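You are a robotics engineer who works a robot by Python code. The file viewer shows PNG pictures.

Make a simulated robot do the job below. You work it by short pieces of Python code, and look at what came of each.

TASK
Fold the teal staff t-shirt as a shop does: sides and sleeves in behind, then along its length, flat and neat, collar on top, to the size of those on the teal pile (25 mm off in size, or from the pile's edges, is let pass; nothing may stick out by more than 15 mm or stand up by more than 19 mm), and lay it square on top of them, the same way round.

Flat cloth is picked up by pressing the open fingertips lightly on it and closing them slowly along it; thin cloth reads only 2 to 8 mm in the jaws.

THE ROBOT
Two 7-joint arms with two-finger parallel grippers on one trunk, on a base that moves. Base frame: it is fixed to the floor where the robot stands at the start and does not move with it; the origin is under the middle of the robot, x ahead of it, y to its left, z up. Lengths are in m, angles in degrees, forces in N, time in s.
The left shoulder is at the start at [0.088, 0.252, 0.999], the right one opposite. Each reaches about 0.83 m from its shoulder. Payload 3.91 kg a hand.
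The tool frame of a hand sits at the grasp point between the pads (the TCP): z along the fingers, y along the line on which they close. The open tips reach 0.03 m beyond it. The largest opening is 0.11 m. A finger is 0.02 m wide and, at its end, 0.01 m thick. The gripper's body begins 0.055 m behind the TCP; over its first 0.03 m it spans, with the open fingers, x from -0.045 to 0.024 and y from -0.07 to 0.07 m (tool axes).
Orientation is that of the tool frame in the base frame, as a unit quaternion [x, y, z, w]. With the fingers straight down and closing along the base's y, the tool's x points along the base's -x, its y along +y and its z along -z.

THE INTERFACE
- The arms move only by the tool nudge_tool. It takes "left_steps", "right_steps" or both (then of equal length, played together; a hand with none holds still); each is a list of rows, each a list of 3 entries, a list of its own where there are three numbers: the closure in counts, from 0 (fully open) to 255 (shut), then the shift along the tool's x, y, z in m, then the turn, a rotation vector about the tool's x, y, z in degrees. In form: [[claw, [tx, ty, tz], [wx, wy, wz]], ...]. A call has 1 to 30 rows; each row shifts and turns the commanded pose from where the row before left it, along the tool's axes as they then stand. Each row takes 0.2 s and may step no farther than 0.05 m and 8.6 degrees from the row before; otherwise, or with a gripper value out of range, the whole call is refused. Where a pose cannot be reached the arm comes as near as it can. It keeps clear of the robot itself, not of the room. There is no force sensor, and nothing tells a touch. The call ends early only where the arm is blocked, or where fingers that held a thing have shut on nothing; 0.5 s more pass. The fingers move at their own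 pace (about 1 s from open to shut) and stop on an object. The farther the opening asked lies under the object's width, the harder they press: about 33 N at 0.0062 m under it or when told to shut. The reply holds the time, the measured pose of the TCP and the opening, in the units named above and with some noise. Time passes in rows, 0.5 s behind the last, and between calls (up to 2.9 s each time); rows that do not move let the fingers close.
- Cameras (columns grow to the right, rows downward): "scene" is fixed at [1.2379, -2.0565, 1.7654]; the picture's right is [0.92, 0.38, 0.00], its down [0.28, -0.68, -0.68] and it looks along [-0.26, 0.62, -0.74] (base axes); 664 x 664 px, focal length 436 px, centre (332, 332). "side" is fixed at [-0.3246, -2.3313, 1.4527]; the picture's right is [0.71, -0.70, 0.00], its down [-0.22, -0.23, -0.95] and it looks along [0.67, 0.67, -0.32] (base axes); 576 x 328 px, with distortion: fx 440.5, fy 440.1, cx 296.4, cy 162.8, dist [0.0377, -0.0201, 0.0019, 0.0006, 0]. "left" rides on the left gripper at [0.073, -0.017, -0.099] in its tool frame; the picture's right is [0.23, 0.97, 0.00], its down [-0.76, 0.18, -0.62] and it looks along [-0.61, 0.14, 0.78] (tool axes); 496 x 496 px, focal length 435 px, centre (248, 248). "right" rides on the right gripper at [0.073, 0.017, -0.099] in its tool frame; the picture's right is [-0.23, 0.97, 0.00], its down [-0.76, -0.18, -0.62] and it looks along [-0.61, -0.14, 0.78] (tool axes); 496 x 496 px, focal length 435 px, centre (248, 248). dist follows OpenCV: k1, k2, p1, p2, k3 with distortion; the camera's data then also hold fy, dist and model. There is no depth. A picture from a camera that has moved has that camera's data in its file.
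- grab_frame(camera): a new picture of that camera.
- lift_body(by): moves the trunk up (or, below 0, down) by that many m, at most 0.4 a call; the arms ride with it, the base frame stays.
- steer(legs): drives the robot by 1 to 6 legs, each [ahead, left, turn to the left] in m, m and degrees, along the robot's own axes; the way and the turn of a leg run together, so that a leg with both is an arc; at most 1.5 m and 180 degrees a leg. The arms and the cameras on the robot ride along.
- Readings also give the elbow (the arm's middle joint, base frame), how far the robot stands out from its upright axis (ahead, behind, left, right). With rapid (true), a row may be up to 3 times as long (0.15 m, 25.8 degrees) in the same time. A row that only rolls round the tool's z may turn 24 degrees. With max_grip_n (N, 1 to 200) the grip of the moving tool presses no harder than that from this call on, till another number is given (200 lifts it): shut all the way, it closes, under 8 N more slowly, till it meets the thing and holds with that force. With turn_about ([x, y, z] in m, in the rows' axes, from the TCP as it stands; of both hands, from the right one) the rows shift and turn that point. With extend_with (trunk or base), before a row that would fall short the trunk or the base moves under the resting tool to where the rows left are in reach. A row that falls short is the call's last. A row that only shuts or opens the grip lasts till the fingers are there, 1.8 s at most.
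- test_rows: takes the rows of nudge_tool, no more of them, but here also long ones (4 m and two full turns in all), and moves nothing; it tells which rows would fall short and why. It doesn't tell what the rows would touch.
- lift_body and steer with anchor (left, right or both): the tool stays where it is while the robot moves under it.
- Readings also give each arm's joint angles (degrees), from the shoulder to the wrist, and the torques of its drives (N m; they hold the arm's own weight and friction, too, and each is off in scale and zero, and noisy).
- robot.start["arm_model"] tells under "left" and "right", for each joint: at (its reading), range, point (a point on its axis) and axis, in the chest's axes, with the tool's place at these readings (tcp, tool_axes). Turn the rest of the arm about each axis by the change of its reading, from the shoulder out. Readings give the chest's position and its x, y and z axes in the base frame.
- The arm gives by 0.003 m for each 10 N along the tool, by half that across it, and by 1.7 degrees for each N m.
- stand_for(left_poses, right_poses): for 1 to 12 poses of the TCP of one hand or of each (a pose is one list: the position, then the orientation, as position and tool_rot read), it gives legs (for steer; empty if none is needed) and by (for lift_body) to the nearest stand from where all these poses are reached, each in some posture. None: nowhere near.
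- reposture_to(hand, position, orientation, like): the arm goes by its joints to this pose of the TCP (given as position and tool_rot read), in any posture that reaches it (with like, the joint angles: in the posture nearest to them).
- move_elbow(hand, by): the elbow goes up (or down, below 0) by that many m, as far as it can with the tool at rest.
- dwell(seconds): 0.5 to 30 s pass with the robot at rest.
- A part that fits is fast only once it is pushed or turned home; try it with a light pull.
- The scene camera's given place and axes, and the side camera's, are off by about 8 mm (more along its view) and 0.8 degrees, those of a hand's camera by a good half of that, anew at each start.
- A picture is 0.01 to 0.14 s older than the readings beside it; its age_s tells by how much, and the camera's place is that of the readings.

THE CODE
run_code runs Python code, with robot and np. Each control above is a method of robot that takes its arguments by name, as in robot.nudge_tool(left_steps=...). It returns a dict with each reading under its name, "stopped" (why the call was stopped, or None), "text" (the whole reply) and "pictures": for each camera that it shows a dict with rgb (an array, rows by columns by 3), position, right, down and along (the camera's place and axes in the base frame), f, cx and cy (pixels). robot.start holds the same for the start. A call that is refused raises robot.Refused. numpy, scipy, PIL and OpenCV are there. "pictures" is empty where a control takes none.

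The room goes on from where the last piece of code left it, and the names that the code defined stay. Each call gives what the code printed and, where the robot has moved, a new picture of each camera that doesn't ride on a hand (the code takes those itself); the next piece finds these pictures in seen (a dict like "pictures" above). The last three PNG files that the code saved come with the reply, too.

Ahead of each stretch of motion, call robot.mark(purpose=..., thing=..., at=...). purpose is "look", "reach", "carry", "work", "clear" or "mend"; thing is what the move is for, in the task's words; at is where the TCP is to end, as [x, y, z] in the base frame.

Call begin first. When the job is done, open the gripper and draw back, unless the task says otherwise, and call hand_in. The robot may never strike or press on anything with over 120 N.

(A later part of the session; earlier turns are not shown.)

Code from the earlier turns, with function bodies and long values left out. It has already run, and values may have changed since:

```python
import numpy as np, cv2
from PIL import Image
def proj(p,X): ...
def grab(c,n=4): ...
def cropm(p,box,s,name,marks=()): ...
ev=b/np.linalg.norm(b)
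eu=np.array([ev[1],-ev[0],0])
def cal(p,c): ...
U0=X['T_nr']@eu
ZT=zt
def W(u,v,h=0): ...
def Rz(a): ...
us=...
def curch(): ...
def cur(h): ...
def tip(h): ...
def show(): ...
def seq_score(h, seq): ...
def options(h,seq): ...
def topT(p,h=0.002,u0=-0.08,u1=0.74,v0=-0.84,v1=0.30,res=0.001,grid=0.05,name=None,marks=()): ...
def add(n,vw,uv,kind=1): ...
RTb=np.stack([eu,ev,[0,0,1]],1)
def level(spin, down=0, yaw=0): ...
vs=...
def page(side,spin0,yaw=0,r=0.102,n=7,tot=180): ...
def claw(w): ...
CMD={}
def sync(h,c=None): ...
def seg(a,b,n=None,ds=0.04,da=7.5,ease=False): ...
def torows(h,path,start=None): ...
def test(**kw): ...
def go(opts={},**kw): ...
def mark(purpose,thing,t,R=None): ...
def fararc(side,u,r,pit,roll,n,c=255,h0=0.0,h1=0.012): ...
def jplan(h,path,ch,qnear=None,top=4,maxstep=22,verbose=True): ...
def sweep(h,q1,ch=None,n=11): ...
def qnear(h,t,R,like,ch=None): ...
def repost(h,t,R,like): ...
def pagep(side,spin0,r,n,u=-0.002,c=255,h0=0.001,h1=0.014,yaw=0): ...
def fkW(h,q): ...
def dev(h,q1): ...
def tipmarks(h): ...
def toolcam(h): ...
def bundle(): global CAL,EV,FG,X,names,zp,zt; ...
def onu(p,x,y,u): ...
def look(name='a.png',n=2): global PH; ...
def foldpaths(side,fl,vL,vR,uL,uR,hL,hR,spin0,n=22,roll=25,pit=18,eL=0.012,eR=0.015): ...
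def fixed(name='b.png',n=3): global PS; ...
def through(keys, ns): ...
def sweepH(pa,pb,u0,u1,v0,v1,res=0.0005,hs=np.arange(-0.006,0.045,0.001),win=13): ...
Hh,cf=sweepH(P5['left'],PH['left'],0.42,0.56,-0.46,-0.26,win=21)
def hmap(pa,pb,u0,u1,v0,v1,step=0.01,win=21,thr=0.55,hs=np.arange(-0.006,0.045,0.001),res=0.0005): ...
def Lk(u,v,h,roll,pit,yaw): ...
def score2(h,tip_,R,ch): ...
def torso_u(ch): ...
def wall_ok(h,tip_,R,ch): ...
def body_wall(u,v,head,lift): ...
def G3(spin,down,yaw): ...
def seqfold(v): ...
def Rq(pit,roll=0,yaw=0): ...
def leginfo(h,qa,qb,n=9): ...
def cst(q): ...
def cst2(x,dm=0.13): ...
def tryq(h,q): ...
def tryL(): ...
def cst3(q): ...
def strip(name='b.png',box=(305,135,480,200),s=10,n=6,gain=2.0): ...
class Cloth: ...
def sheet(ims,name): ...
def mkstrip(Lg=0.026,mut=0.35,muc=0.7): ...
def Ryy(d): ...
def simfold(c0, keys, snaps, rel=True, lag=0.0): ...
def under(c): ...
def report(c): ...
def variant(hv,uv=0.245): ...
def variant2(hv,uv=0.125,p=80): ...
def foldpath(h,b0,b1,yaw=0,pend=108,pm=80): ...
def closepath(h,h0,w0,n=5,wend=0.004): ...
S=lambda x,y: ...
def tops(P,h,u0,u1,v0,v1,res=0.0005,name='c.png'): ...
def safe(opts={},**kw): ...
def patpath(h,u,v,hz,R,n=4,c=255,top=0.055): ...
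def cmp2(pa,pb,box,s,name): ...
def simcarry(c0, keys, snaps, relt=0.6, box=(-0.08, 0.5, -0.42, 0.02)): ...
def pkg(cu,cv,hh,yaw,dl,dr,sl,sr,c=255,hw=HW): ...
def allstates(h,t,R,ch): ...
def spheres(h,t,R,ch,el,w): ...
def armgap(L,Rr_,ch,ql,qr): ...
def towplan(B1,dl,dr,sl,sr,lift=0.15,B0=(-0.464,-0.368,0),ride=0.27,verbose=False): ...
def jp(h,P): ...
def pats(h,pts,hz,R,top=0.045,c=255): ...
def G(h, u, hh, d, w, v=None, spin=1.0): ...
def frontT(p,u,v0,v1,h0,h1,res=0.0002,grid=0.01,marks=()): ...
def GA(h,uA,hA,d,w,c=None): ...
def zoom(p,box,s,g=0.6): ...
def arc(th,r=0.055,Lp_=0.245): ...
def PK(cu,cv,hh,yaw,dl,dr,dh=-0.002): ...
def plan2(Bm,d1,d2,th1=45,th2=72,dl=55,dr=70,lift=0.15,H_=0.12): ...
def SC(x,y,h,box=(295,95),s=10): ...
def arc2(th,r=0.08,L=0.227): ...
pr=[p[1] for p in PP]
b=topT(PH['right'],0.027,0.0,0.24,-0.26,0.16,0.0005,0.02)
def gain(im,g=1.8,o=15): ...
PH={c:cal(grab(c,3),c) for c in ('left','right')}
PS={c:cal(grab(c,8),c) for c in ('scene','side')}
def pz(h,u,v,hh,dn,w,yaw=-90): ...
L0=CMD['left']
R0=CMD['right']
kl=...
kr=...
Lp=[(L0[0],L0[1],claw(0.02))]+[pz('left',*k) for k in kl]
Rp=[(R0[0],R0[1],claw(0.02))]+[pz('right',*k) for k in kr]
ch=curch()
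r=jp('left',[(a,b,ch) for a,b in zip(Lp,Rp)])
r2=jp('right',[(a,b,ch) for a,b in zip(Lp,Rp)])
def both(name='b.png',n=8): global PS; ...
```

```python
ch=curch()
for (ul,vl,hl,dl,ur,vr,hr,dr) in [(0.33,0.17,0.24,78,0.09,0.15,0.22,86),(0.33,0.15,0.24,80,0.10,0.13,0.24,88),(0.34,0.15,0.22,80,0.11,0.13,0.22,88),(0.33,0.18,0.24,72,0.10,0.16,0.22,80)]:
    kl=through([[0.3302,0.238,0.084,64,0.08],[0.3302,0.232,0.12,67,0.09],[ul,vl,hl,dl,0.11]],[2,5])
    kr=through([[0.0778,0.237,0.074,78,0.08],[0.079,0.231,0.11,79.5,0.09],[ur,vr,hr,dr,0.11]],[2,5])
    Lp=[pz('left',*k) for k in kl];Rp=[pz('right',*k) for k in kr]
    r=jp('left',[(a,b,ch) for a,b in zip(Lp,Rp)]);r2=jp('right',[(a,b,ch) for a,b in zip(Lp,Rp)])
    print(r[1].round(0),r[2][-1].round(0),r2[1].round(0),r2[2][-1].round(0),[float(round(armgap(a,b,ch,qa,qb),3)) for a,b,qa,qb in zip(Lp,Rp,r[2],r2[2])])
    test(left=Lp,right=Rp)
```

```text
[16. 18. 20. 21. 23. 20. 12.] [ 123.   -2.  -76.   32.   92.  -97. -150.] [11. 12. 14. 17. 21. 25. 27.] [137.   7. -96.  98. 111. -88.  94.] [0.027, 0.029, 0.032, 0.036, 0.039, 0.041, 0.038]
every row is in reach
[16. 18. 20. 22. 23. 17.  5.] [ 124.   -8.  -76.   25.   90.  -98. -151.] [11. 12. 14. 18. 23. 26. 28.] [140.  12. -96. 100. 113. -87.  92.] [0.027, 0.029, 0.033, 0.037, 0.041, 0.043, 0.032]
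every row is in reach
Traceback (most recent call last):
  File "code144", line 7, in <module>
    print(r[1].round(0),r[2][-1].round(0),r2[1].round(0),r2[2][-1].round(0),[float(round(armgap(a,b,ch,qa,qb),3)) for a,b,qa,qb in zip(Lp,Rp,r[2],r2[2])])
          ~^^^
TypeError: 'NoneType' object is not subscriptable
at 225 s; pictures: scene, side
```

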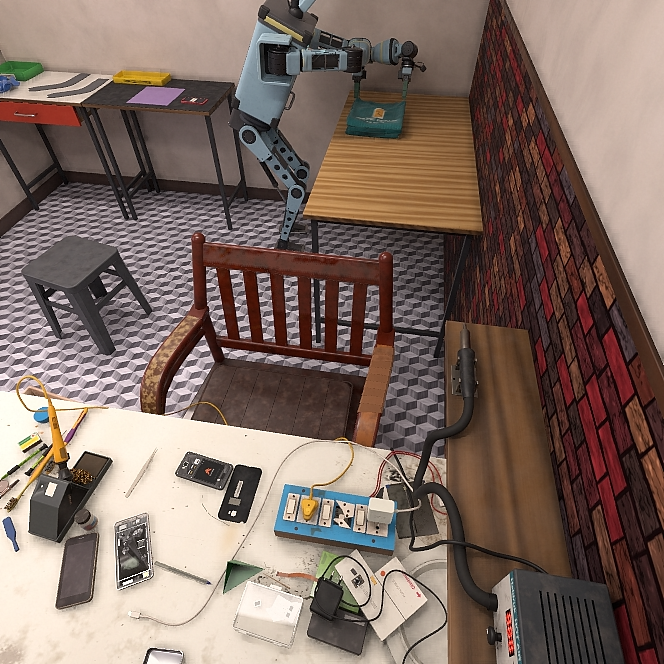

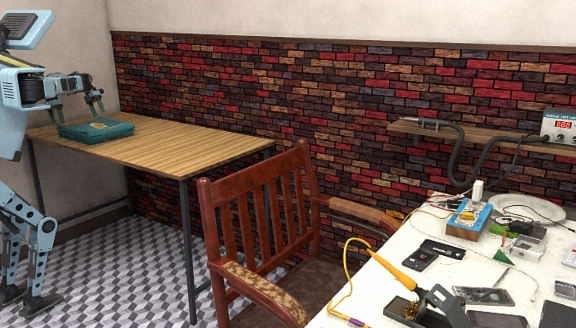

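```python
kl=through([[0.3302,0.238,0.084,64,0.08],[0.3302,0.232,0.12,67,0.09],[0.322,0.18,0.235,74,0.11]],[2,5])
kr=through([[0.0778,0.237,0.074,78,0.08],[0.079,0.231,0.11,79.5,0.09],[0.085,0.15,0.23,84,0.11]],[2,5])
Lp=[pz('left',*k) for k in kl];Rp=[pz('right',*k) for k in kr]
mark('clear','teal staff t-shirt',W(0.204,0.165,0.26))
safe(left=Lp,right=Rp);show()
both();look('a.png',6);PUP=PH
tops(PH,0.05,0.02,0.40,-0.13,0.32,0.0005,'c.png')
```

```text
left err mm [ 0.1 -0.1  0.1] deg [ 0.1 -0.2 -0. ] tip [0.3221 0.1799 0.2351] w 0.1097 tq [22.5, -0.92, 4.37, 3.49, 0.61, 0.21, 0.1]
right err mm [ 0.6 -1.4  0.2] deg [-0.1 -0.2 -0.1] tip [0.0856 0.1486 0.2302] w 0.11 tq [15.43, 0.75, 8.76, -1.1, -0.14, -0.2, -0.01]
t 227.0 base [-0.315  0.078  6.048] chest z 1.153
left tip [0.3221 0.1799 0.2351] w 0.1097 q [111.1, -1.4, -43.6, 42.3, 64.2, -107.5, -148.3] tq [22.5, -0.92, 4.37, 3.49, 0.61, 0.21, 0.1]
right tip [0.0856 0.1486 0.2302] w 0.11 q [129.0, 6.6, -85.3, 97.4, 104.3, -100.1, 97.8] tq [15.43, 0.75, 8.76, -1.1, -0.14, -0.2, -0.01]
at 227 s; pictures: scene, side, b.png, a.png, c.png
```

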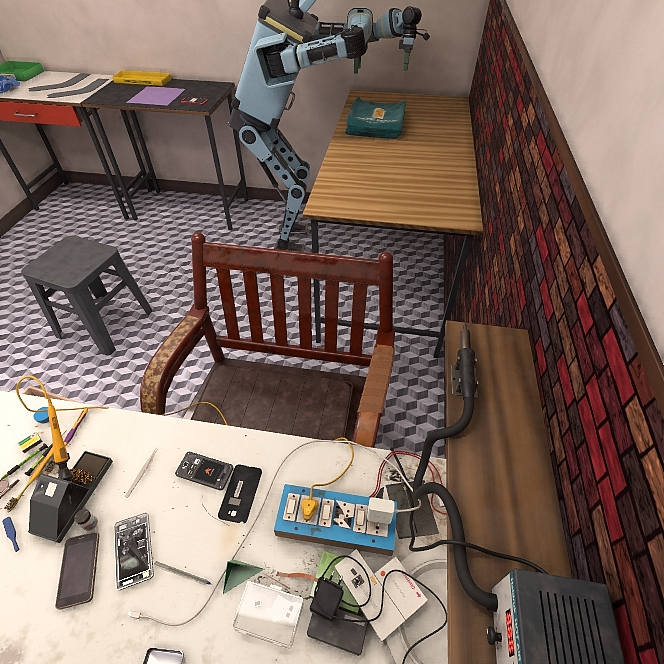

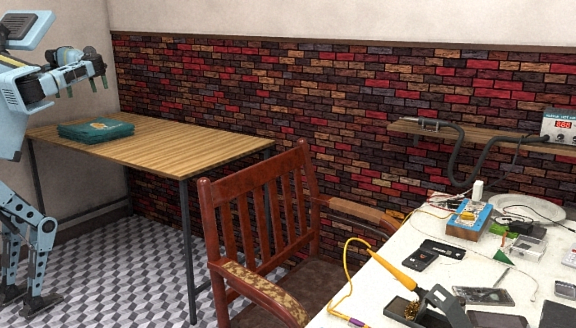

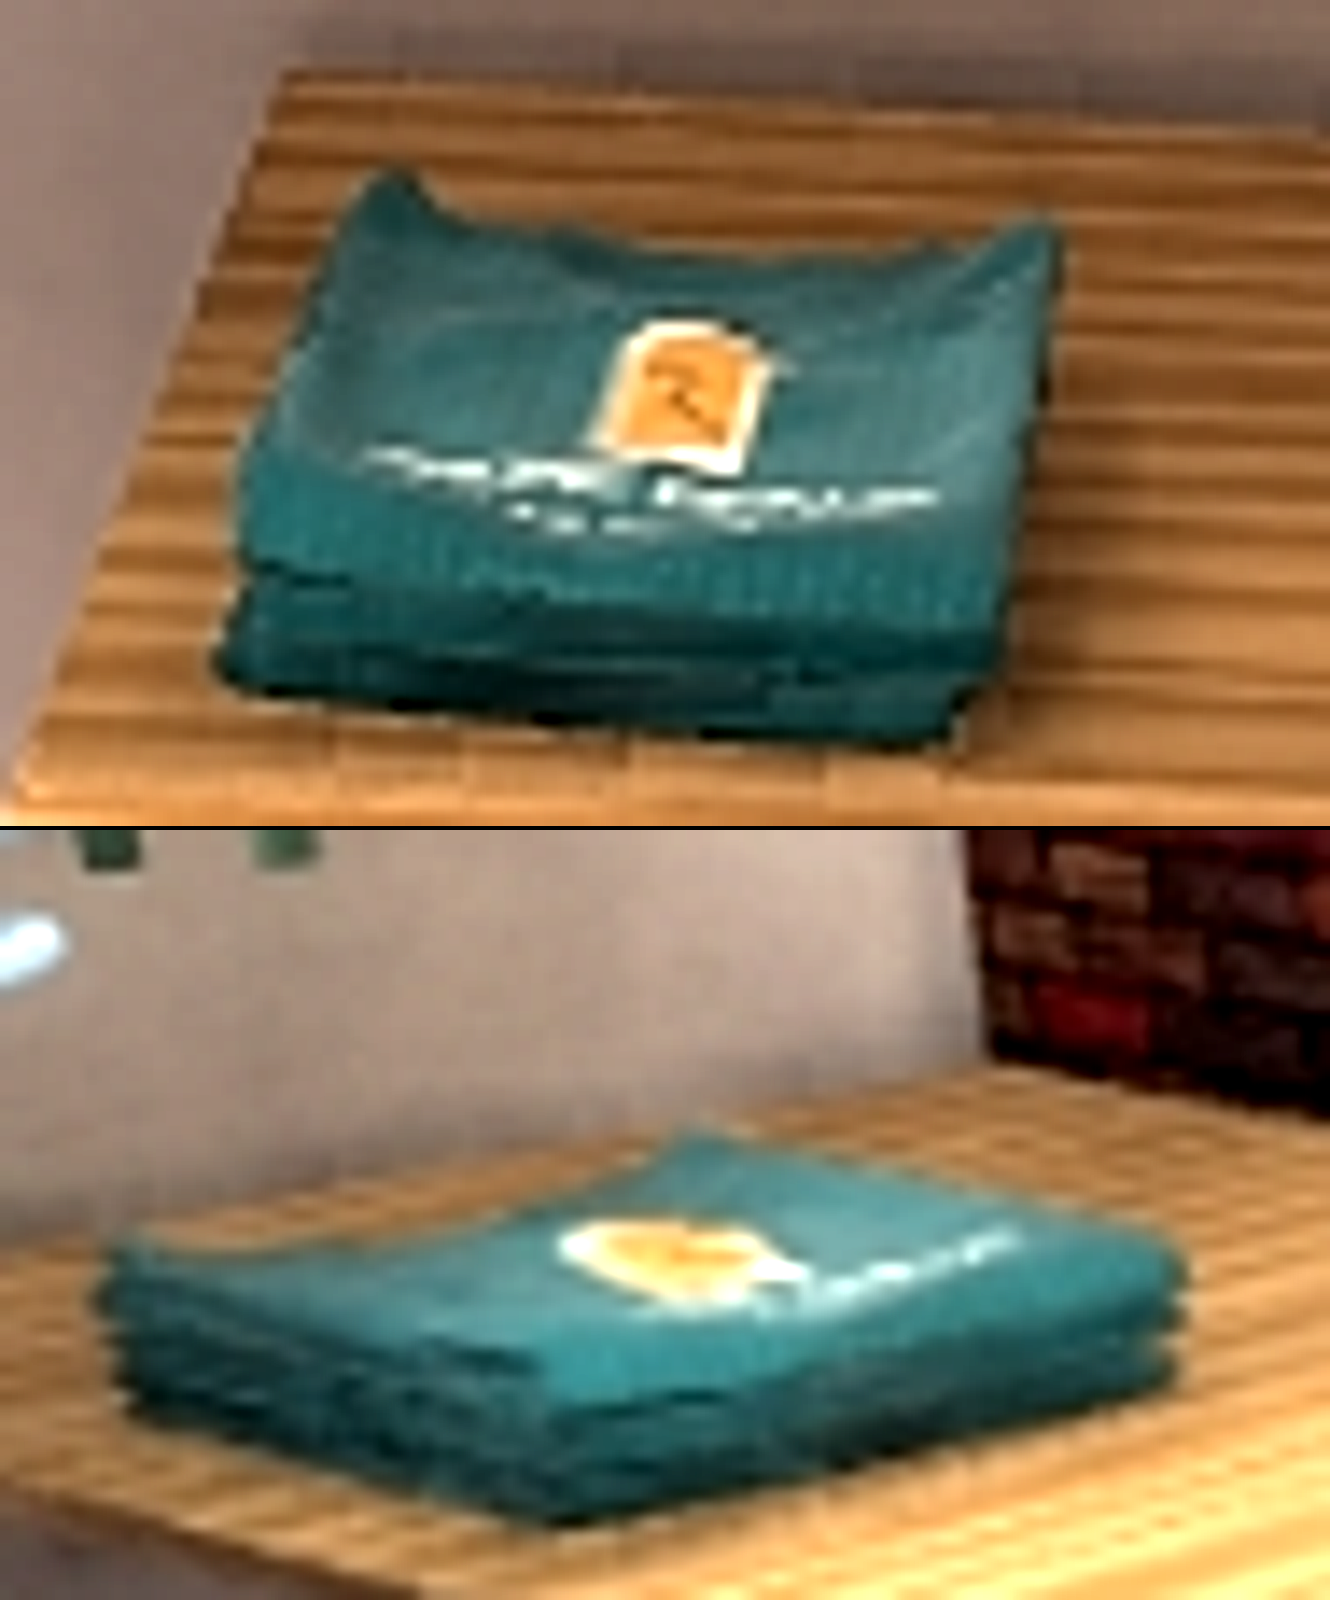

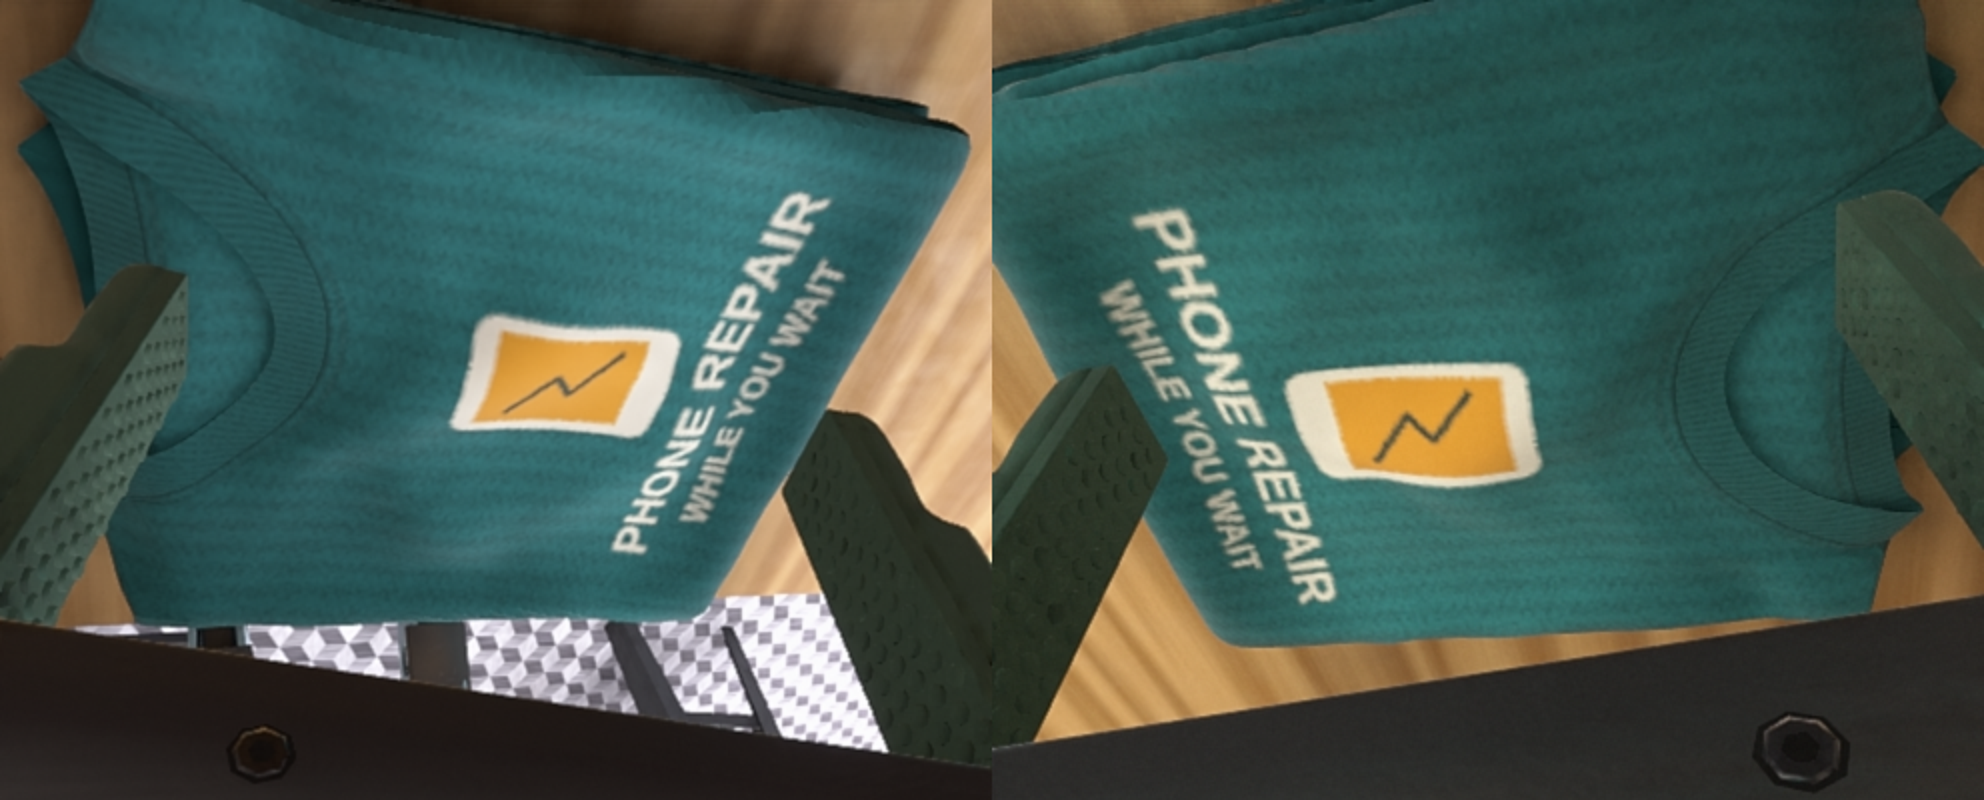

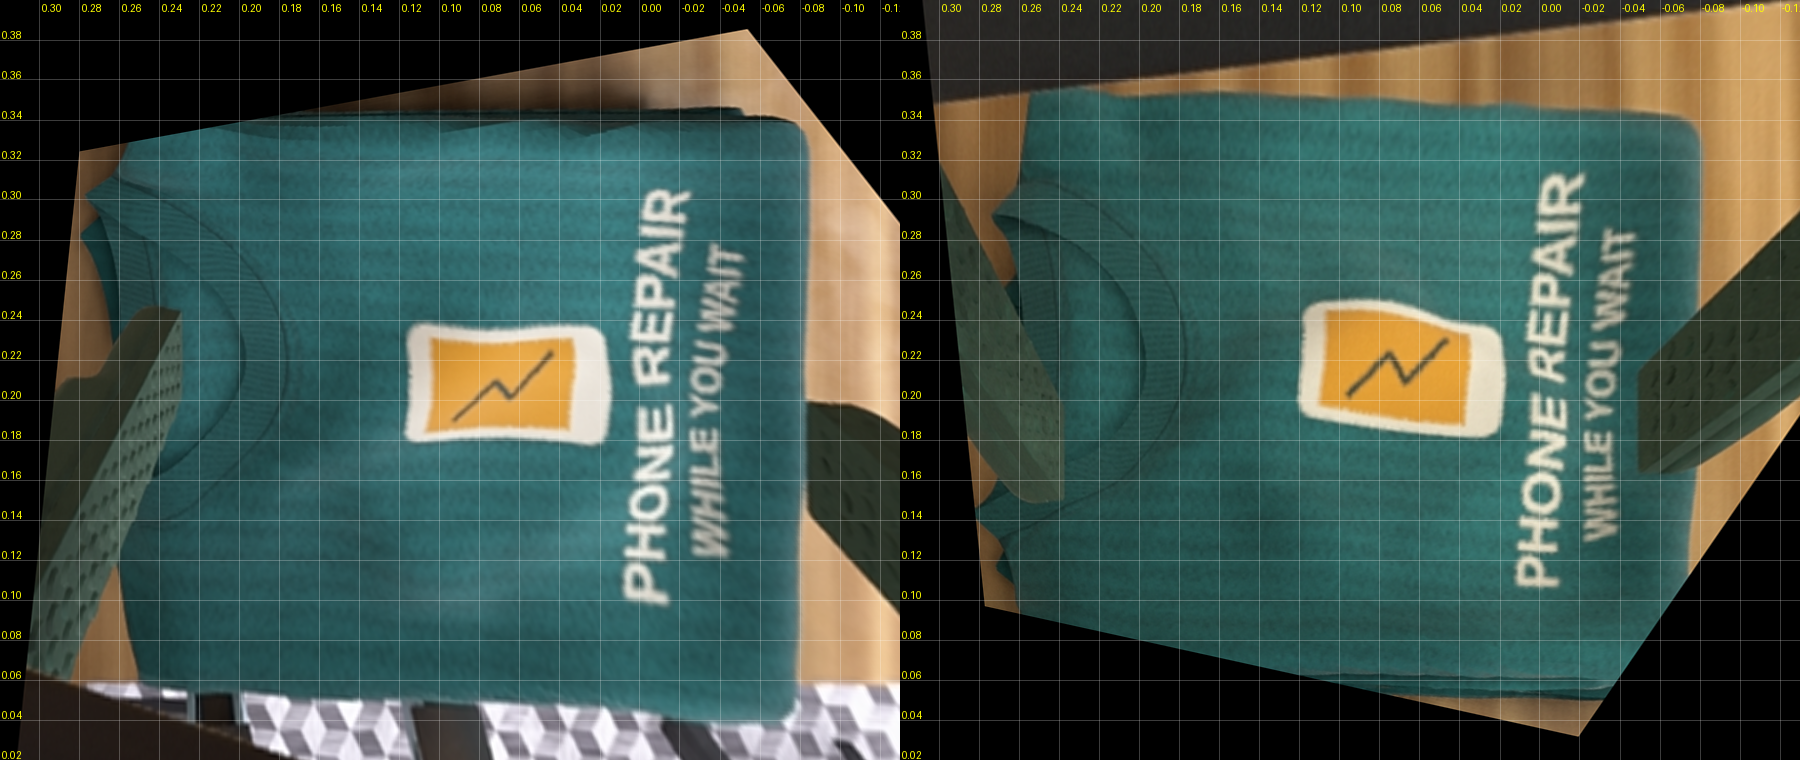

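```python
hmap(PUP['left'],PUP['right'],0.05,0.35,-0.09,0.29,step=0.015,win=41,thr=0.45,hs=np.arange(0.025,0.08,0.001))
```

```text
       282  267  252  238  222  207  192  178  162  147  132  117  102   87   72   57   42   27   12   -3  -18  -33  -48  -62  -78
0.342   69   69   68   68   67   66   66   65    .    .    .    .    .   77   77    .    .    .    .   50   50   49    .   51    .
0.327    .   69   68   68   67   68    .    .    .    .    .    .    .    .    .    .    .    .   62    .    .    .    .    .    .
0.312    .    .   32    .    .    .    .    .    .    .    .    .    .    .    .    .    .    .   56   56   57    .    .    .    .
0.297    .    .   32    .    .    .    .    .    .    .   53   52   52   52   52   51   52    .   57    .    .    .   77   73    .
0.282    .    .    .   54    .   55   54    .   56   55   53   52   52   52   51   51   51   51   51   52   53   57   58   72    .
0.267    .    .    .   55    .   54   54   54   54   55   53   53   54    .    .   51   51   51   52   50    .    .   57   71   66
0.252    .    .   40   43    .   54   54   54   53   54   55   58   59   61   60    .   51    .    .   51   34   71   73   71    .
0.237   59    .    .    .    .   53   52   53   53    .   59   58   60   61   60    .   52   50    .    .   57    .   75    .    .
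0.222   58    .    .    .    .   46   49   54   55    .   65   67   64   61    .   57    .    .   66    .    .   49    .    .    .
0.207    .    .    .    .    .   47   48   53    .    .   67   67   61   61   57   57   58   63    .    .    .   61    .    .    .
0.192    .    .    .    .    .   47    .   52    .   64   67   59    .   55   53   52   52   60    .    .    .   71    .    .    .
0.177    .    .    .    .    .    .   51    .    .    .    .   59   57   55   53   52   52   53   57   56   63    .    .    .    .
0.162    .    .    .    .    .    .    .    .    .    .    .    .    .    .    .    .    .   65   56    .    .    .    .    .    .
0.147    .    .    .    .    .    .   64    .    .    .    .    .    .    .    .    .    .   63    .   68   36    .   43   64    .
0.132    .    .    .    .    .    .    .    .    .    .    .    .    .    .    .    .    .   61    .   36   36    .   70    .    .
0.117    .    .    .    .    .    .    .    .    .    .    .    .    .    .    .    .    .   60    .   69    .   57   76    .    .
0.102    .    .    .    .    .    .    .    .    .    .    .    .    .    .    .    .    .    .    .   56    .    .    .    .    .
0.087    .    .    .   77    .   72    .    .    .    .    .    .    .    .    .    .    .    .    .    .    .    .    .    .    .
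0.072    .   79   79   77    .    .    .    .    .    .    .    .   61    .    .    .   65    .    .    .    .    .    .    .    .
0.057    .    .    .    .    .    .    .    .    .    .    .    .   57    .    .   53   53   53    .    .    .    .    .    .    .
at 227 s; pictures: none, as the robot has not moved
```

```python
from scipy.ndimage import uniform_filter,gaussian_filter,median_filter
import matplotlib
def warp(p,Hh,us,vs,dv=0):
    Uu,Vv=np.meshgrid(us,vs,indexing='ij')
    Xw=(U0+Uu.ravel())[:,None]*eu+(Vv+dv).ravel()[:,None]*ev+(ZT+(Hh+0*Uu).ravel())[:,None]*np.array([0,0,1.])
    uv=proj(p,Xw).reshape(*Uu.shape,2).astype(np.float32)
    g=np.log(p['rgb'].astype(np.float32)[...,1:].mean(2)+5)
    ok=(uv[...,0]>1)&(uv[...,0]<494)&(uv[...,1]>1)&(uv[...,1]<494)
    return cv2.remap(g,uv[...,0],uv[...,1],cv2.INTER_CUBIC,borderMode=cv2.BORDER_REPLICATE),ok
def bp(i,a=1.0,b=4):
    x=cv2.GaussianBlur(i,(0,0),a)-cv2.GaussianBlur(i,(0,0),b);return x/np.sqrt(cv2.GaussianBlur(x*x,(0,0),8)+1e-6)
def volume(pa,pb,us,vs,hs,dvs,sig=10):
    res=us[0]-us[1];S=np.zeros((len(dvs),len(hs),len(us),len(vs)),np.float32)
    for k,h in enumerate(hs):
        a,oa=warp(pa,h,us,vs);b,ob=warp(pb,h,us,vs);a=bp(a)*oa;b=bp(b)*ob
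        for j,d in enumerate(dvs): S[j,k]=cv2.GaussianBlur((a*np.roll(b,d,1)).astype(np.float32),(0,0),sig)
    return S
us=np.arange(0.36,0.04,-0.0005);vs=np.arange(0.30,-0.10,-0.0005);hs=np.arange(0.036,0.078,0.001);dvs=list(range(-8,9,1))
S=volume(PUP['left'],PUP['right'],us,vs,hs,dvs)
b=S.reshape(-1,len(us),len(vs));ix=b.argmax(0);cf=b.max(0);DV=np.array(dvs)[ix//len(hs)];HH=hs[ix%len(hs)]
def pr(A,cf,thr,s=30,k=1000):
    print('     ',' '.join('%4d'%round(1000*vs[j]) for j in range(s//2,A.shape[1],s)))
    for i in range(s//2,A.shape[0],s): print('%.3f'%us[i],' '.join('%4d'%round(A[i,j]*k) if cf[i,j]>thr else '   .' for j in range(s//2,A.shape[1],s)))
pr(HH,cf,0.5);pr(DV,cf,0.5,k=1)
```

```text
Traceback (most recent call last):
  File "code147", line 2, in <module>
    import matplotlib
ModuleNotFoundError: No module named 'matplotlib'
at 227 s; pictures: none, as the robot has not moved
```

```python
def warp(p,Hh,us,vs,dv=0):
    Uu,Vv=np.meshgrid(us,vs,indexing='ij')
    Xw=(U0+Uu.ravel())[:,None]*eu+(Vv+dv).ravel()[:,None]*ev+(ZT+(Hh+0*Uu).ravel())[:,None]*np.array([0,0,1.])
    uv=proj(p,Xw).reshape(*Uu.shape,2).astype(np.float32)
    g=np.log(p['rgb'].astype(np.float32)[...,1:].mean(2)+5)
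    ok=(uv[...,0]>1)&(uv[...,0]<494)&(uv[...,1]>1)&(uv[...,1]<494)
    return cv2.remap(g,uv[...,0],uv[...,1],cv2.INTER_CUBIC,borderMode=cv2.BORDER_REPLICATE),ok
def bp(i,a=1.0,b=4):
    x=cv2.GaussianBlur(i,(0,0),a)-cv2.GaussianBlur(i,(0,0),b);return x/np.sqrt(cv2.GaussianBlur(x*x,(0,0),8)+1e-6)
def volume(pa,pb,us,vs,hs,dvs,sig=10,sub=4):
    S=np.zeros((len(dvs),len(hs),len(us[::sub]),len(vs[::sub])),np.float32)
    for k,h in enumerate(hs):
        a,oa=warp(pa,h,us,vs);b,ob=warp(pb,h,us,vs);a=bp(a)*oa;b=bp(b)*ob
        for j,d in enumerate(dvs): S[j,k]=cv2.GaussianBlur((a*np.roll(b,d,1)).astype(np.float32),(0,0),sig)[::sub,::sub]
    return S
us=np.arange(0.36,0.04,-0.0005);vs=np.arange(0.30,-0.10,-0.0005);hs=np.arange(0.036,0.078,0.001);dvs=list(range(-8,9,1))
S=volume(PUP['left'],PUP['right'],us,vs,hs,dvs)
b=S.reshape(-1,*S.shape[2:]);ix=b.argmax(0);cf=b.max(0);DV=np.array(dvs)[ix//len(hs)];HH=hs[ix%len(hs)]
def pr(A,cf,thr,s=7,k=1000,sub=4):
    print('     ',' '.join('%3d'%round(1000*vs[j*sub]) for j in range(s//2,A.shape[1],s)))
    for i in range(s//2,A.shape[0],s): print('%.3f'%us[i*sub],' '.join('%3d'%round(A[i,j]*k) if cf[i,j]>thr else '  .' for j in range(s//2,A.shape[1],s)))
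pr(HH,cf,0.5);pr(DV,cf,0.5,k=1)
```

```text
294 280 266 252 238 224 210 196 182 168 154 140 126 112  98  84  70  56  42  28  14   0 -14 -28 -42 -56 -70 -84 -98
0.354   .   .   .   .   .   .   .   .   .   .   .   .   .   .   .   .   .   .   .   .   .   .   .   .   .   .   .   .   .
0.340   .   .   .   .   .   .   .   .   .   .   .   .   .   .  77  77   .   .   .   .   .   .   .   .   .  51  51   .   .
0.326   .   .   .   .   .   .   .   .   .   .   .  63  72   .   .   .   .   .   .   .  61  61  62   .   .   .   .   .   .
0.312   .   .   .   .   .   .  58  57  59  59  58  57   .   .  54   .   .   .   .   .   .   .   .   .  61  61   .   .  38
0.298   .   .   .   .  54  55  56  57  58  57  56  54  53  52  52  52  51  51  51  52   .  53  54   .  59  61   .  52  38
0.284   .   .   .  53   .   .  54  54  55  56  56  54  52  52  52  52  51  51  51  51  50  59  53   .   .  61  62   .  48
0.270   .   .  39   .   .  54  54  54  54  54  55  54  53  53  54   .  52  51  51  51  50  51  51  55  57  61  61  53   .
0.256   .   .  36   .  52   .  54  54  54  53  53  55  54   .   .   .   .  52  51  51   .  51  51  53  56  60  64   .   .
0.242   .   .   .   .   .   .  59   .  53  53  53  55   .  58  61  61  60   .  51  50  64  51  50  51  54  59   .   .   .
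0.228   .   .   .   .   .   .  46  51  54  54   .   .  69  61   .   .   .  56   .  50  50  49  49  49  43   .   .   .   .
0.214   .   .   .   .   .   .  45  45  54  56   .   .  75  64   .  61  57  54  62  45  53  52  50  49  50   .   .   .   .
0.200   .   .   .   .   .  46  45   .  52   .   .  65  65  60  60   .   .   .  59  65  50  55   .  48  49   .   .   .   .
0.186   .   .   .   .   .   .  47   .   .   .  63  64   .  59  56  54  53  52  52  53  54  56  54  49  49   .   .   .   .
0.172   .   .   .   .   .   .   .   .  56   .   .  61  60  57  55  54   .   .   .   .  65  56  63  50  49   .   .   .   .
0.158   .   .   .   .   .   .   .  54  55  55   .  61  60  58  57  55  54  54  54  55  55  55   .  52  43   .   .   .   .
0.144   .   .   .   .  54   .  54  55  55  54  55   .  63   .   .  58  57  57  56  55   .  53  36   .  44  61   .   .   .
0.130   .   .   .   .  55  56  55  55  54  54  54   .  72  64  63  60  58  57  55  54  68  53  36   .   .  73  60   .   .
0.116   .   .   .   .  56  56  55  55  54  54  55  57   .   .   .   .  57  56  54  54  54  53  38   .   .  73   .   .   .
0.102   .   .   .   .   .   .  57  56  55  55  56  57  59  60  60  59  57  57  56  56   .   .   .   .   .   .   .   .   .
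0.088   .   .   .   .   .   .   .   .   .   .   .   .   .  51   .   .   .   .   .   .   .   .   .   .   .   .   .   .   .
0.074   .   .   .   .   .   .   .   .   .   .   .   .   .   .   .   .   .   .   .   .   .   .   .   .   .   .   .   .   .
0.060   .   .   .   .   .   .   .   .   .   .   .   .   .   .  62   .   .   .   .   .   .   .   .   .   .   .   .   .   .
0.046   .   .   .   .   .   .   .   .   .   .   .   .   .   .   .   .   .   .   .   .   .   .   .   .   .   .   .   .   .
      294 280 266 252 238 224 210 196 182 168 154 140 126 112  98  84  70  56  42  28  14   0 -14 -28 -42 -56 -70 -84 -98
0.354   .   .   .   .   .   .   .   .   .   .   .   .   .   .   .   .   .   .   .   .   .   .   .   .   .   .   .   .   .
0.340   .   .   .   .   .   .   .   .   .   .   .   .   .   .   8   2   .   .   .   .   .   .   .   .   .   7   8   .   .
0.326   .   .   .   .   .   .   .   .   .   .   .  -3  -6   .   .   .   .   .   .   .   2   3   3   .   .   .   .   .   .
0.312   .   .   .   .   .   .  -4  -3  -3  -3  -2  -1   .   .   0   .   .   .   .   .   .   .   .   .   4   5   .   .   0
0.298   .   .   .   .  -4  -3  -3  -3  -3  -2  -2  -2  -1  -1  -1   0   0   1   1   2   .   3   4   .   4   5   .   8  -1
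0.284   .   .   .  -1   .   .  -3  -2  -2  -2  -1  -1  -1   0   0   0   1   1   2   2   3  -1   3   .   .   6   5   .  -1
0.270   .   .  -2   .   .  -3  -2  -2  -1  -1  -1  -1   0   0   0   .   1   2   2   2   3   3   5   4   5   6   5   8   .
0.256   .   .  -1   .  -2   .  -1  -1  -1  -1   0   0   0   .   .   .   .   2   2   3   .   4   4   4   6   6   4   .   .
0.242   .   .   .   .   .   .   6   .   0   0   0   0   .   1  -8   0   8   .   2   3  -5   3   4   5   5   5   .   .   .
0.228   .   .   .   .   .   .   0   0   0   0   .   .  -1   2   .   .   .   2   .   4   4   4   5   5   8   .   .   .   .
0.214   .   .   .   .   .   .   1   2   0   1   .   .  -4   2   .   2   0   8  -2   8   4   4   5   5   7   .   .   .   .
0.200   .   .   .   .   .   1   2   .   1   .   .   1   1   5   2   .   .   .   0  -2   7   5   .   5   7   .   .   .   .
0.186   .   .   .   .   .   .   1   .   .   .   2   2   .   3  -8  -6   4   3   4   5   5   5   5   6   7   .   .   .   .
0.172   .   .   .   .   .   .   .   .   2   .   .   3   3   3   3   4   .   .   .   .  -2   5   1   6   7   .   .   .   .
0.158   .   .   .   .   .   .   .   3   3   3   .   3   3   3   4   4   4   4   4   5   5   6   .   7   7   .   .   .   .
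0.144   .   .   .   .   4   .   3   4   4   4   4   .   4   .   .   4   4   5   5   5   .   5   4   .   8   8   .   .   .
0.130   .   .   .   .   5   4   4   4   4   4   4   .  -1   4   5   4   5   5   5   6   3   6   5   .   .   0   6   .   .
0.116   .   .   .   .   5   5   5   5   5   5   5   5   .   .   .   .   5   6   6   6   6   7   8   .   .   3   .   .   .
0.102   .   .   .   .   .   .   6   6   6   5   5   5   5   5   5   5   5   6   6   6   .   .   .   .   .   .   .   .   .
0.088   .   .   .   .   .   .   .   .   .   .   .   .   .  -3   .   .   .   .   .   .   .   .   .   .   .   .   .   .   .
0.074   .   .   .   .   .   .   .   .   .   .   .   .   .   .   .   .   .   .   .   .   .   .   .   .   .   .   .   .   .
0.060   .   .   .   .   .   .   .   .   .   .   .   .   .   .  -8   .   .   .   .   .   .   .   .   .   .   .   .   .   .
0.046   .   .   .   .   .   .   .   .   .   .   .   .   .   .   .   .   .   .   .   .   .   .   .   .   .   .   .   .   .
at 227 s; pictures: none, as the robot has not moved
```

```python
def fitdv(DV,cf,us,vs,sub=4,thr=0.6,box=(0.09,0.32,-0.06,0.24)):
    Uu,Vv=np.meshgrid(us[::sub],vs[::sub],indexing='ij');m=(cf>thr)&(Uu>box[0])&(Uu<box[1])&(Vv>box[2])&(Vv<box[3])
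    f=lambda u,v:np.stack([np.ones_like(u),u-0.2,v-0.1,(u-0.2)*(v-0.1),(u-.2)**2,(v-.1)**2],-1)
    A_=f(Uu[m],Vv[m]);y=DV[m].astype(float);w=np.ones(len(y))
    for i in range(20):
        c=np.linalg.lstsq(A_*w[:,None],y*w,rcond=None)[0];e=y-A_@c;w=1/np.sqrt(1+(e/0.7)**4)
    Uu,Vv=np.meshgrid(us,vs,indexing='ij');return f(Uu,Vv)@c*0.0005
def sgm(C,P1=0.06,P2=1.5):
    K=C.shape[0];d=np.abs(np.arange(K)[:,None]-np.arange(K)[None]);Pen=np.minimum(P1*d**1.5,P2).astype(np.float32);tot=np.zeros_like(C)
    for ax in (1,2):
        X=np.moveaxis(C,ax,0)
        for sgn in (1,-1):
            L=np.zeros_like(X);idx=range(X.shape[0])[::sgn];prev=None
            for i in idx:
                L[i]=X[i] if prev is None else X[i]+(prev[None]+Pen[:,:,None]).min(1)-prev.min(0)
                prev=L[i]
            tot+=np.moveaxis(L,0,ax)
    return tot
def dense(pa,pb,dvf,us,vs,hs,sig=4,sub=4):
    C=[]
    for h in hs:
        a,oa=warp(pa,h,us,vs);b,ob=warp(pb,h,us,vs,dvf)
        C.append(cv2.GaussianBlur((bp(a)*oa*bp(b)*ob).astype(np.float32),(0,0),sig)[::sub,::sub])
    C=np.array(C);tot=sgm(1-np.clip(C,-0.2,1));k=tot.argmin(0)
    cf=cv2.GaussianBlur(np.take_along_axis(C,k[None],0)[0],(0,0),1.5)
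    return hs[k],cf
def hpic(HH,cf,p,lo=0.04,hi=0.072,name='c.png',thr=0.3):
    col=cv2.applyColorMap(np.clip((HH-lo)/(hi-lo)*255,0,255).astype(np.uint8),cv2.COLORMAP_JET)[...,::-1].copy();col[cf<thr]=40
    a=Image.fromarray(col).resize((len(vs),len(us)),Image.NEAREST);b=topT(p,0.055,us[-1],us[0],vs[-1],vs[0],0.0005,0.02).resize(a.size)
    im=Image.new('RGB',(a.width*2,a.height));im.paste(a,(0,0));im.paste(b,(a.width,0));im.save(name)
dvf=fitdv(DV,cf,us,vs)
hs=np.arange(0.036,0.078,0.0007)
H1,c1=dense(PUP['left'],PUP['right'],dvf,us,vs,hs)
pr(H1,c1,0.3);hpic(H1,c1,PUP['left'])
```

```text
294 280 266 252 238 224 210 196 182 168 154 140 126 112  98  84  70  56  42  28  14   0 -14 -28 -42 -56 -70 -84 -98
0.354   .   .   .   .   .   .   .   .   .   .   .   .  64  70  71  72  74  74  76  77  75  77  78   .   .   .   .   .   .
0.340   .   .   .   .   .   .  68  72  69  71  72  53  73  77  77  63  60  58  56  55  59  58  57  57  51  51  51  39   .
0.326   .   .   .  56  66  65  60  60  64  63  63  63  63  63  61  61  60  60  63  62  62  61  62  62  63  77  51  52  46
0.312   .   .  44  58  57  61  58  57  58  59  58  58  57  56  55  55  54  54  56  57  57  58  58  60  61  61  65  53  49
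0.298   .   .  42  53  54  55  56  56  58  58  56  53  52  52  51  51  51  51  51  52  52  53  54  56  59  61  65  53   .
0.284   .   .  39  53  53  54  54  54  55  56  56  53  52  52  52  51  51  51  51  51  50  51  53  56  58  61  63  53   .
0.270   .  47  39  46  51  54  54  54  53  53  55  54  53  53  54  54  52  51  51  51  50  51  51  55  57  61  65  53   .
0.256   .  52  37   .  52  52  53  54  54  53  53  55  54  55  57  58  56  52  51  51  51  51  50  53  56  60  63  55  77
0.242   .  42   .   .  48  51  49  53  53  53  53  56  56  58  60  61  59  55  51  50  77  50  50  51  54  60  62  40   .
0.228   .   .   .   .  50  50  46  48  52  54  56  60  69  62   .  75  60  56  53  47  49  49  49  49  51   .  60  51  57
0.214   .  49  37  70  51  48  45  48  51  56  60  63  65  63   .  60  58  56  57  66  52  52  49  49  49  62  59  50  54
0.200   .   .   .  43  60  46  44  48  51  57  63  65  65  63  60   .  56   .  56  46  53  55  51  49  41  54  46  52  53
0.186   .   .   .  65  55  46  46  49  51  59  63  64  61  59  56  54  53  52  52  54  55  56  53  49  49  48   .  37  37
0.172   .   .  57  71   .  49  47  50  56  59  60  61  59  57  55  54  53  71  41  53  71  56  53  50  48  46  48  39  36
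0.158   .   .  57  74   .  52  50  53  55  55  56  60  60  58  56  55  54  54  54  55  70  55  52  51  44  59  36  48  36
0.144   .   .  63   .  54  55  53  55  55  54  55  59  63  63  60  58  58  57  56  55  78  53  36  54  44  61  37  48   .
0.130   .   .  44   .  56  56  54  55  54  53  54  58  63  65  63  60  58  57  56  53  67  53  36  56  64  65  59   .   .
0.116   .   .   .  49  56  56  55  55  54  54  55  58  60  63  63  60  57  56  54  53  54  54  39  59  65  66  60   .   .
0.102   .   .   .   .  60  60  57  56  56  56  56  57  58  60  60  59  57  56  56  56  56  56  60  63  67  57  47   .   .
0.088   .   .   .   .   .  65  60  59  60  59  60  61  61  63  63  51  61  62  62  63  63  65  65  69  72  59   .   .   .
0.074   .   .   .   .   .   .   .   .   .  68  67  43  67  72  71  74  75  69  74  69  69  59  72  74  51  37   .   .   .
0.060   .   .   .   .   .   .   .   .   .   .   .   .   .  60  62  58  58  58  59  59  66  66  53  46   .   .   .   .   .
0.046   .   .   .   .   .   .   .   .   .   .   .   .   .   .   .   .   .   .   .   .   .   .  54   .   .   .   .   .   .
at 227 s; pictures: c.png
```

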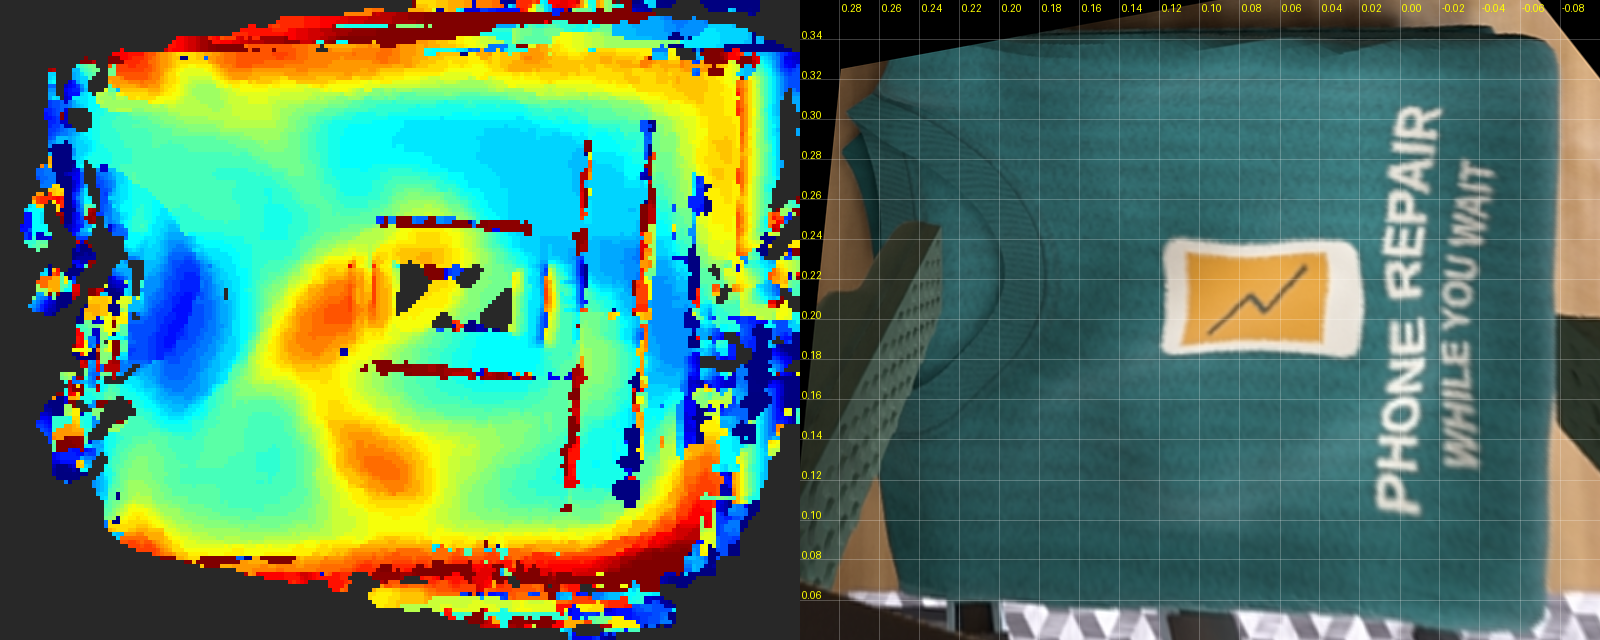

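```python
ch=curch()
Rn=level(90,90,-90)
def Rnp(p): return Rq(p)@Rz(np.pi)[0]
print((RTb.T@Rn).round(2),(RTb.T@Rnp(0)).round(2))
for pl,prr in [(20,0),(30,0),(30,10),(40,-10),(40,0)]:
    for vl,vr in [(0.21,0.21),(0.12,0.12),(0.03,0.03),(-0.045,-0.045)]:
        out=[]
        for hh in (0.04,0.09):
            L=(W(0.328,vl,hh),Rq(pl),200);R_=(W(0.075,vr,hh),Rnp(prr),200)
            r=jp('left',[(L,R_,ch)]);r2=jp('right',[(L,R_,ch)])
            if r is None or r2 is None: out.append(None);continue
            out.append((int(r[1][0]),int(r2[1][0]),round(float(armgap(L,R_,ch,r[2][0],r2[2][0])),3)))
        print(pl,prr,vl,out,None if r is None else r[2][0].round(0),None if r2 is None else r2[2][0].round(0))
```

```text
[[-1. -0.  0.]
 [-0.  1. -0.]
 [ 0. -0. -1.]] [[-1. -0.  0.]
 [-0.  1.  0.]
 [ 0.  0. -1.]]
20 0 0.21 [(29, 23, 0.02), (28, 23, 0.025)] [ 128.   11. -119.   74.   92.  -57. -122.] [111.   0. -90.  95.  85. -90. 100.]
20 0 0.12 [(23, 34, 0.03), (24, 33, 0.033)] [ 111.    2.  -90.   63.   69.  -76. -122.] [ 123.   14. -102.  111.   92.  -78.  102.]
20 0 0.03 [(6, 22, 0.025), (7, 20, 0.028)] [ 111.  -15.  -90.   43.   69.  -76. -125.] [110.  32. -90. 123.  84. -90.  98.]
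20 0 -0.045 [None, None] None [101.  45. -80. 130.  81. -96.  89.]
30 0 0.21 [(29, 23, -0.006), (24, 23, -0.006)] [  85.   12.  -54.   84.   32.  -90. -135.] [111.   0. -90.  95.  85. -90. 100.]
30 0 0.12 [(28, 34, 0.017), (28, 33, 0.021)] [ 109.    6.  -90.   74.   56.  -74. -113.] [ 123.   14. -102.  111.   92.  -78.  102.]
30 0 0.03 [(12, 22, 0.016), (13, 20, 0.02)] [ 108.  -10.  -90.   58.   56.  -74. -113.] [110.  32. -90. 123.  84. -90.  98.]
30 0 -0.045 [(-8, 15, -0.002), (-4, 13, 0.007)] [ 108.  -28.  -90.   32.   57.  -70. -120.] [101.  45. -80. 130.  81. -96.  89.]
30 10 0.21 [(29, 22, 0.004), (24, 21, 0.003)] [  85.   12.  -54.   84.   32.  -90. -135.] [115.  -1. -95. 100.  78. -88. 108.]
30 10 0.12 [(28, 28, 0.046), (28, 27, 0.047)] [ 109.    6.  -90.   74.   56.  -74. -113.] [ 122.   13. -102.  117.   81.  -82.  111.]
30 10 0.03 [(12, 16, 0.045), (13, 14, 0.046)] [ 108.  -10.  -90.   58.   56.  -74. -113.] [ 101.   30.  -82.  130.   70. -100.  102.]
30 10 -0.045 [(-8, 8, 0.026), (-4, 6, 0.034)] [ 108.  -28.  -90.   32.   57.  -70. -120.] [  90.   44.  -70.  137.   68. -105.   92.]
40 -10 0.21 [(21, 23, -0.039), (24, 23, -0.039)] [  80.   14.  -54.   91.   22.  -85. -132.] [111.   0. -90.  88.  95. -89.  93.]
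40 -10 0.12 [(30, 37, -0.026), (31, 37, -0.025)] [ 105.    8.  -90.   82.   41.  -74. -105.] [ 122.   14. -103.  104.  103.  -77.   92.]
40 -10 0.03 [(15, 29, -0.026), (16, 28, -0.025)] [ 105.   -7.  -90.   68.   41.  -74. -105.] [118.  31. -98. 116.  98. -83.  90.]
40 -10 -0.045 [(0, 23, -0.03), (0, 21, -0.028)] [ 105.  -22.  -90.   48.   42.  -71. -108.] [110.  45. -90. 123.  94. -90.  84.]
40 0 0.21 [(21, 23, -0.007), (24, 23, -0.025)] [  80.   14.  -54.   91.   22.  -85. -132.] [111.   0. -90.  95.  85. -90. 100.]
40 0 0.12 [(30, 34, -0.003), (31, 33, -0.002)] [ 105.    8.  -90.   82.   41.  -74. -105.] [ 123.   14. -102.  111.   92.  -78.  102.]
40 0 0.03 [(15, 22, -0.003), (16, 20, -0.002)] [ 105.   -7.  -90.   68.   41.  -74. -105.] [110.  32. -90. 123.  84. -90.  98.]
40 0 -0.045 [(0, 15, -0.007), (0, 13, -0.005)] [ 105.  -22.  -90.   48.   42.  -71. -108.] [101.  45. -80. 130.  81. -96.  89.]
at 227 s; pictures: none, as the robot has not moved
```

```python
RL=Rq(10);RR=Rnp(3);cw=claw(0.036)
def PP(vl,vr,hl,hr,ul=0.332,ur=0.078,c=None): 
    c=cw if c is None else c
    return (W(ul,vl,hl),RL,c),(W(ur,vr,hr),RR,c)
a=PP(0.215,0.215,0.095,0.095);b=PP(0.215,0.215,0.058,0.056);c_=PP(0.215,0.215,0.046,0.044)
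Lp=seg(CMD['left'],a[0],5)+seg(a[0],b[0],2)+seg(b[0],c_[0],2)
Rp=seg(CMD['right'],a[1],5)+seg(a[1],b[1],2)+seg(b[1],c_[1],2)
mark('work','teal staff t-shirt',W(0.205,0.215,0.075))
safe(left=Lp,right=Rp);show()
both();look('a.png',3)
```

```text
left err mm [ 0.5 -1.3  3.5] deg [0.  0.1 0.1] tip [0.3325 0.2137 0.0495] w 0.0357 tq [18.02, -2.31, 3.99, 2.33, 0.41, 0.0, 0.14]
right err mm [ 0.2 -1.   4. ] deg [-0.2 -0.3  0.4] tip [0.0782 0.214  0.048 ] w 0.036 tq [13.13, -0.74, 6.51, 1.07, -0.08, 0.12, 0.02]
t 229.2 base [-0.315  0.077  6.048] chest z 1.1556
left tip [0.3325 0.2137 0.0495] w 0.0357 q [92.7, 4.4, -57.1, 56.2, 47.3, -91.9, -145.1] tq [18.02, -2.31, 3.99, 2.33, 0.41, 0.0, 0.14]
right tip [0.0782 0.214  0.048 ] w 0.036 q [111.6, -1.4, -99.0, 93.4, 82.1, -81.9, 102.3] tq [13.13, -0.74, 6.51, 1.07, -0.08, 0.12, 0.02]
at 229 s; pictures: scene, side, b.png, a.png
```

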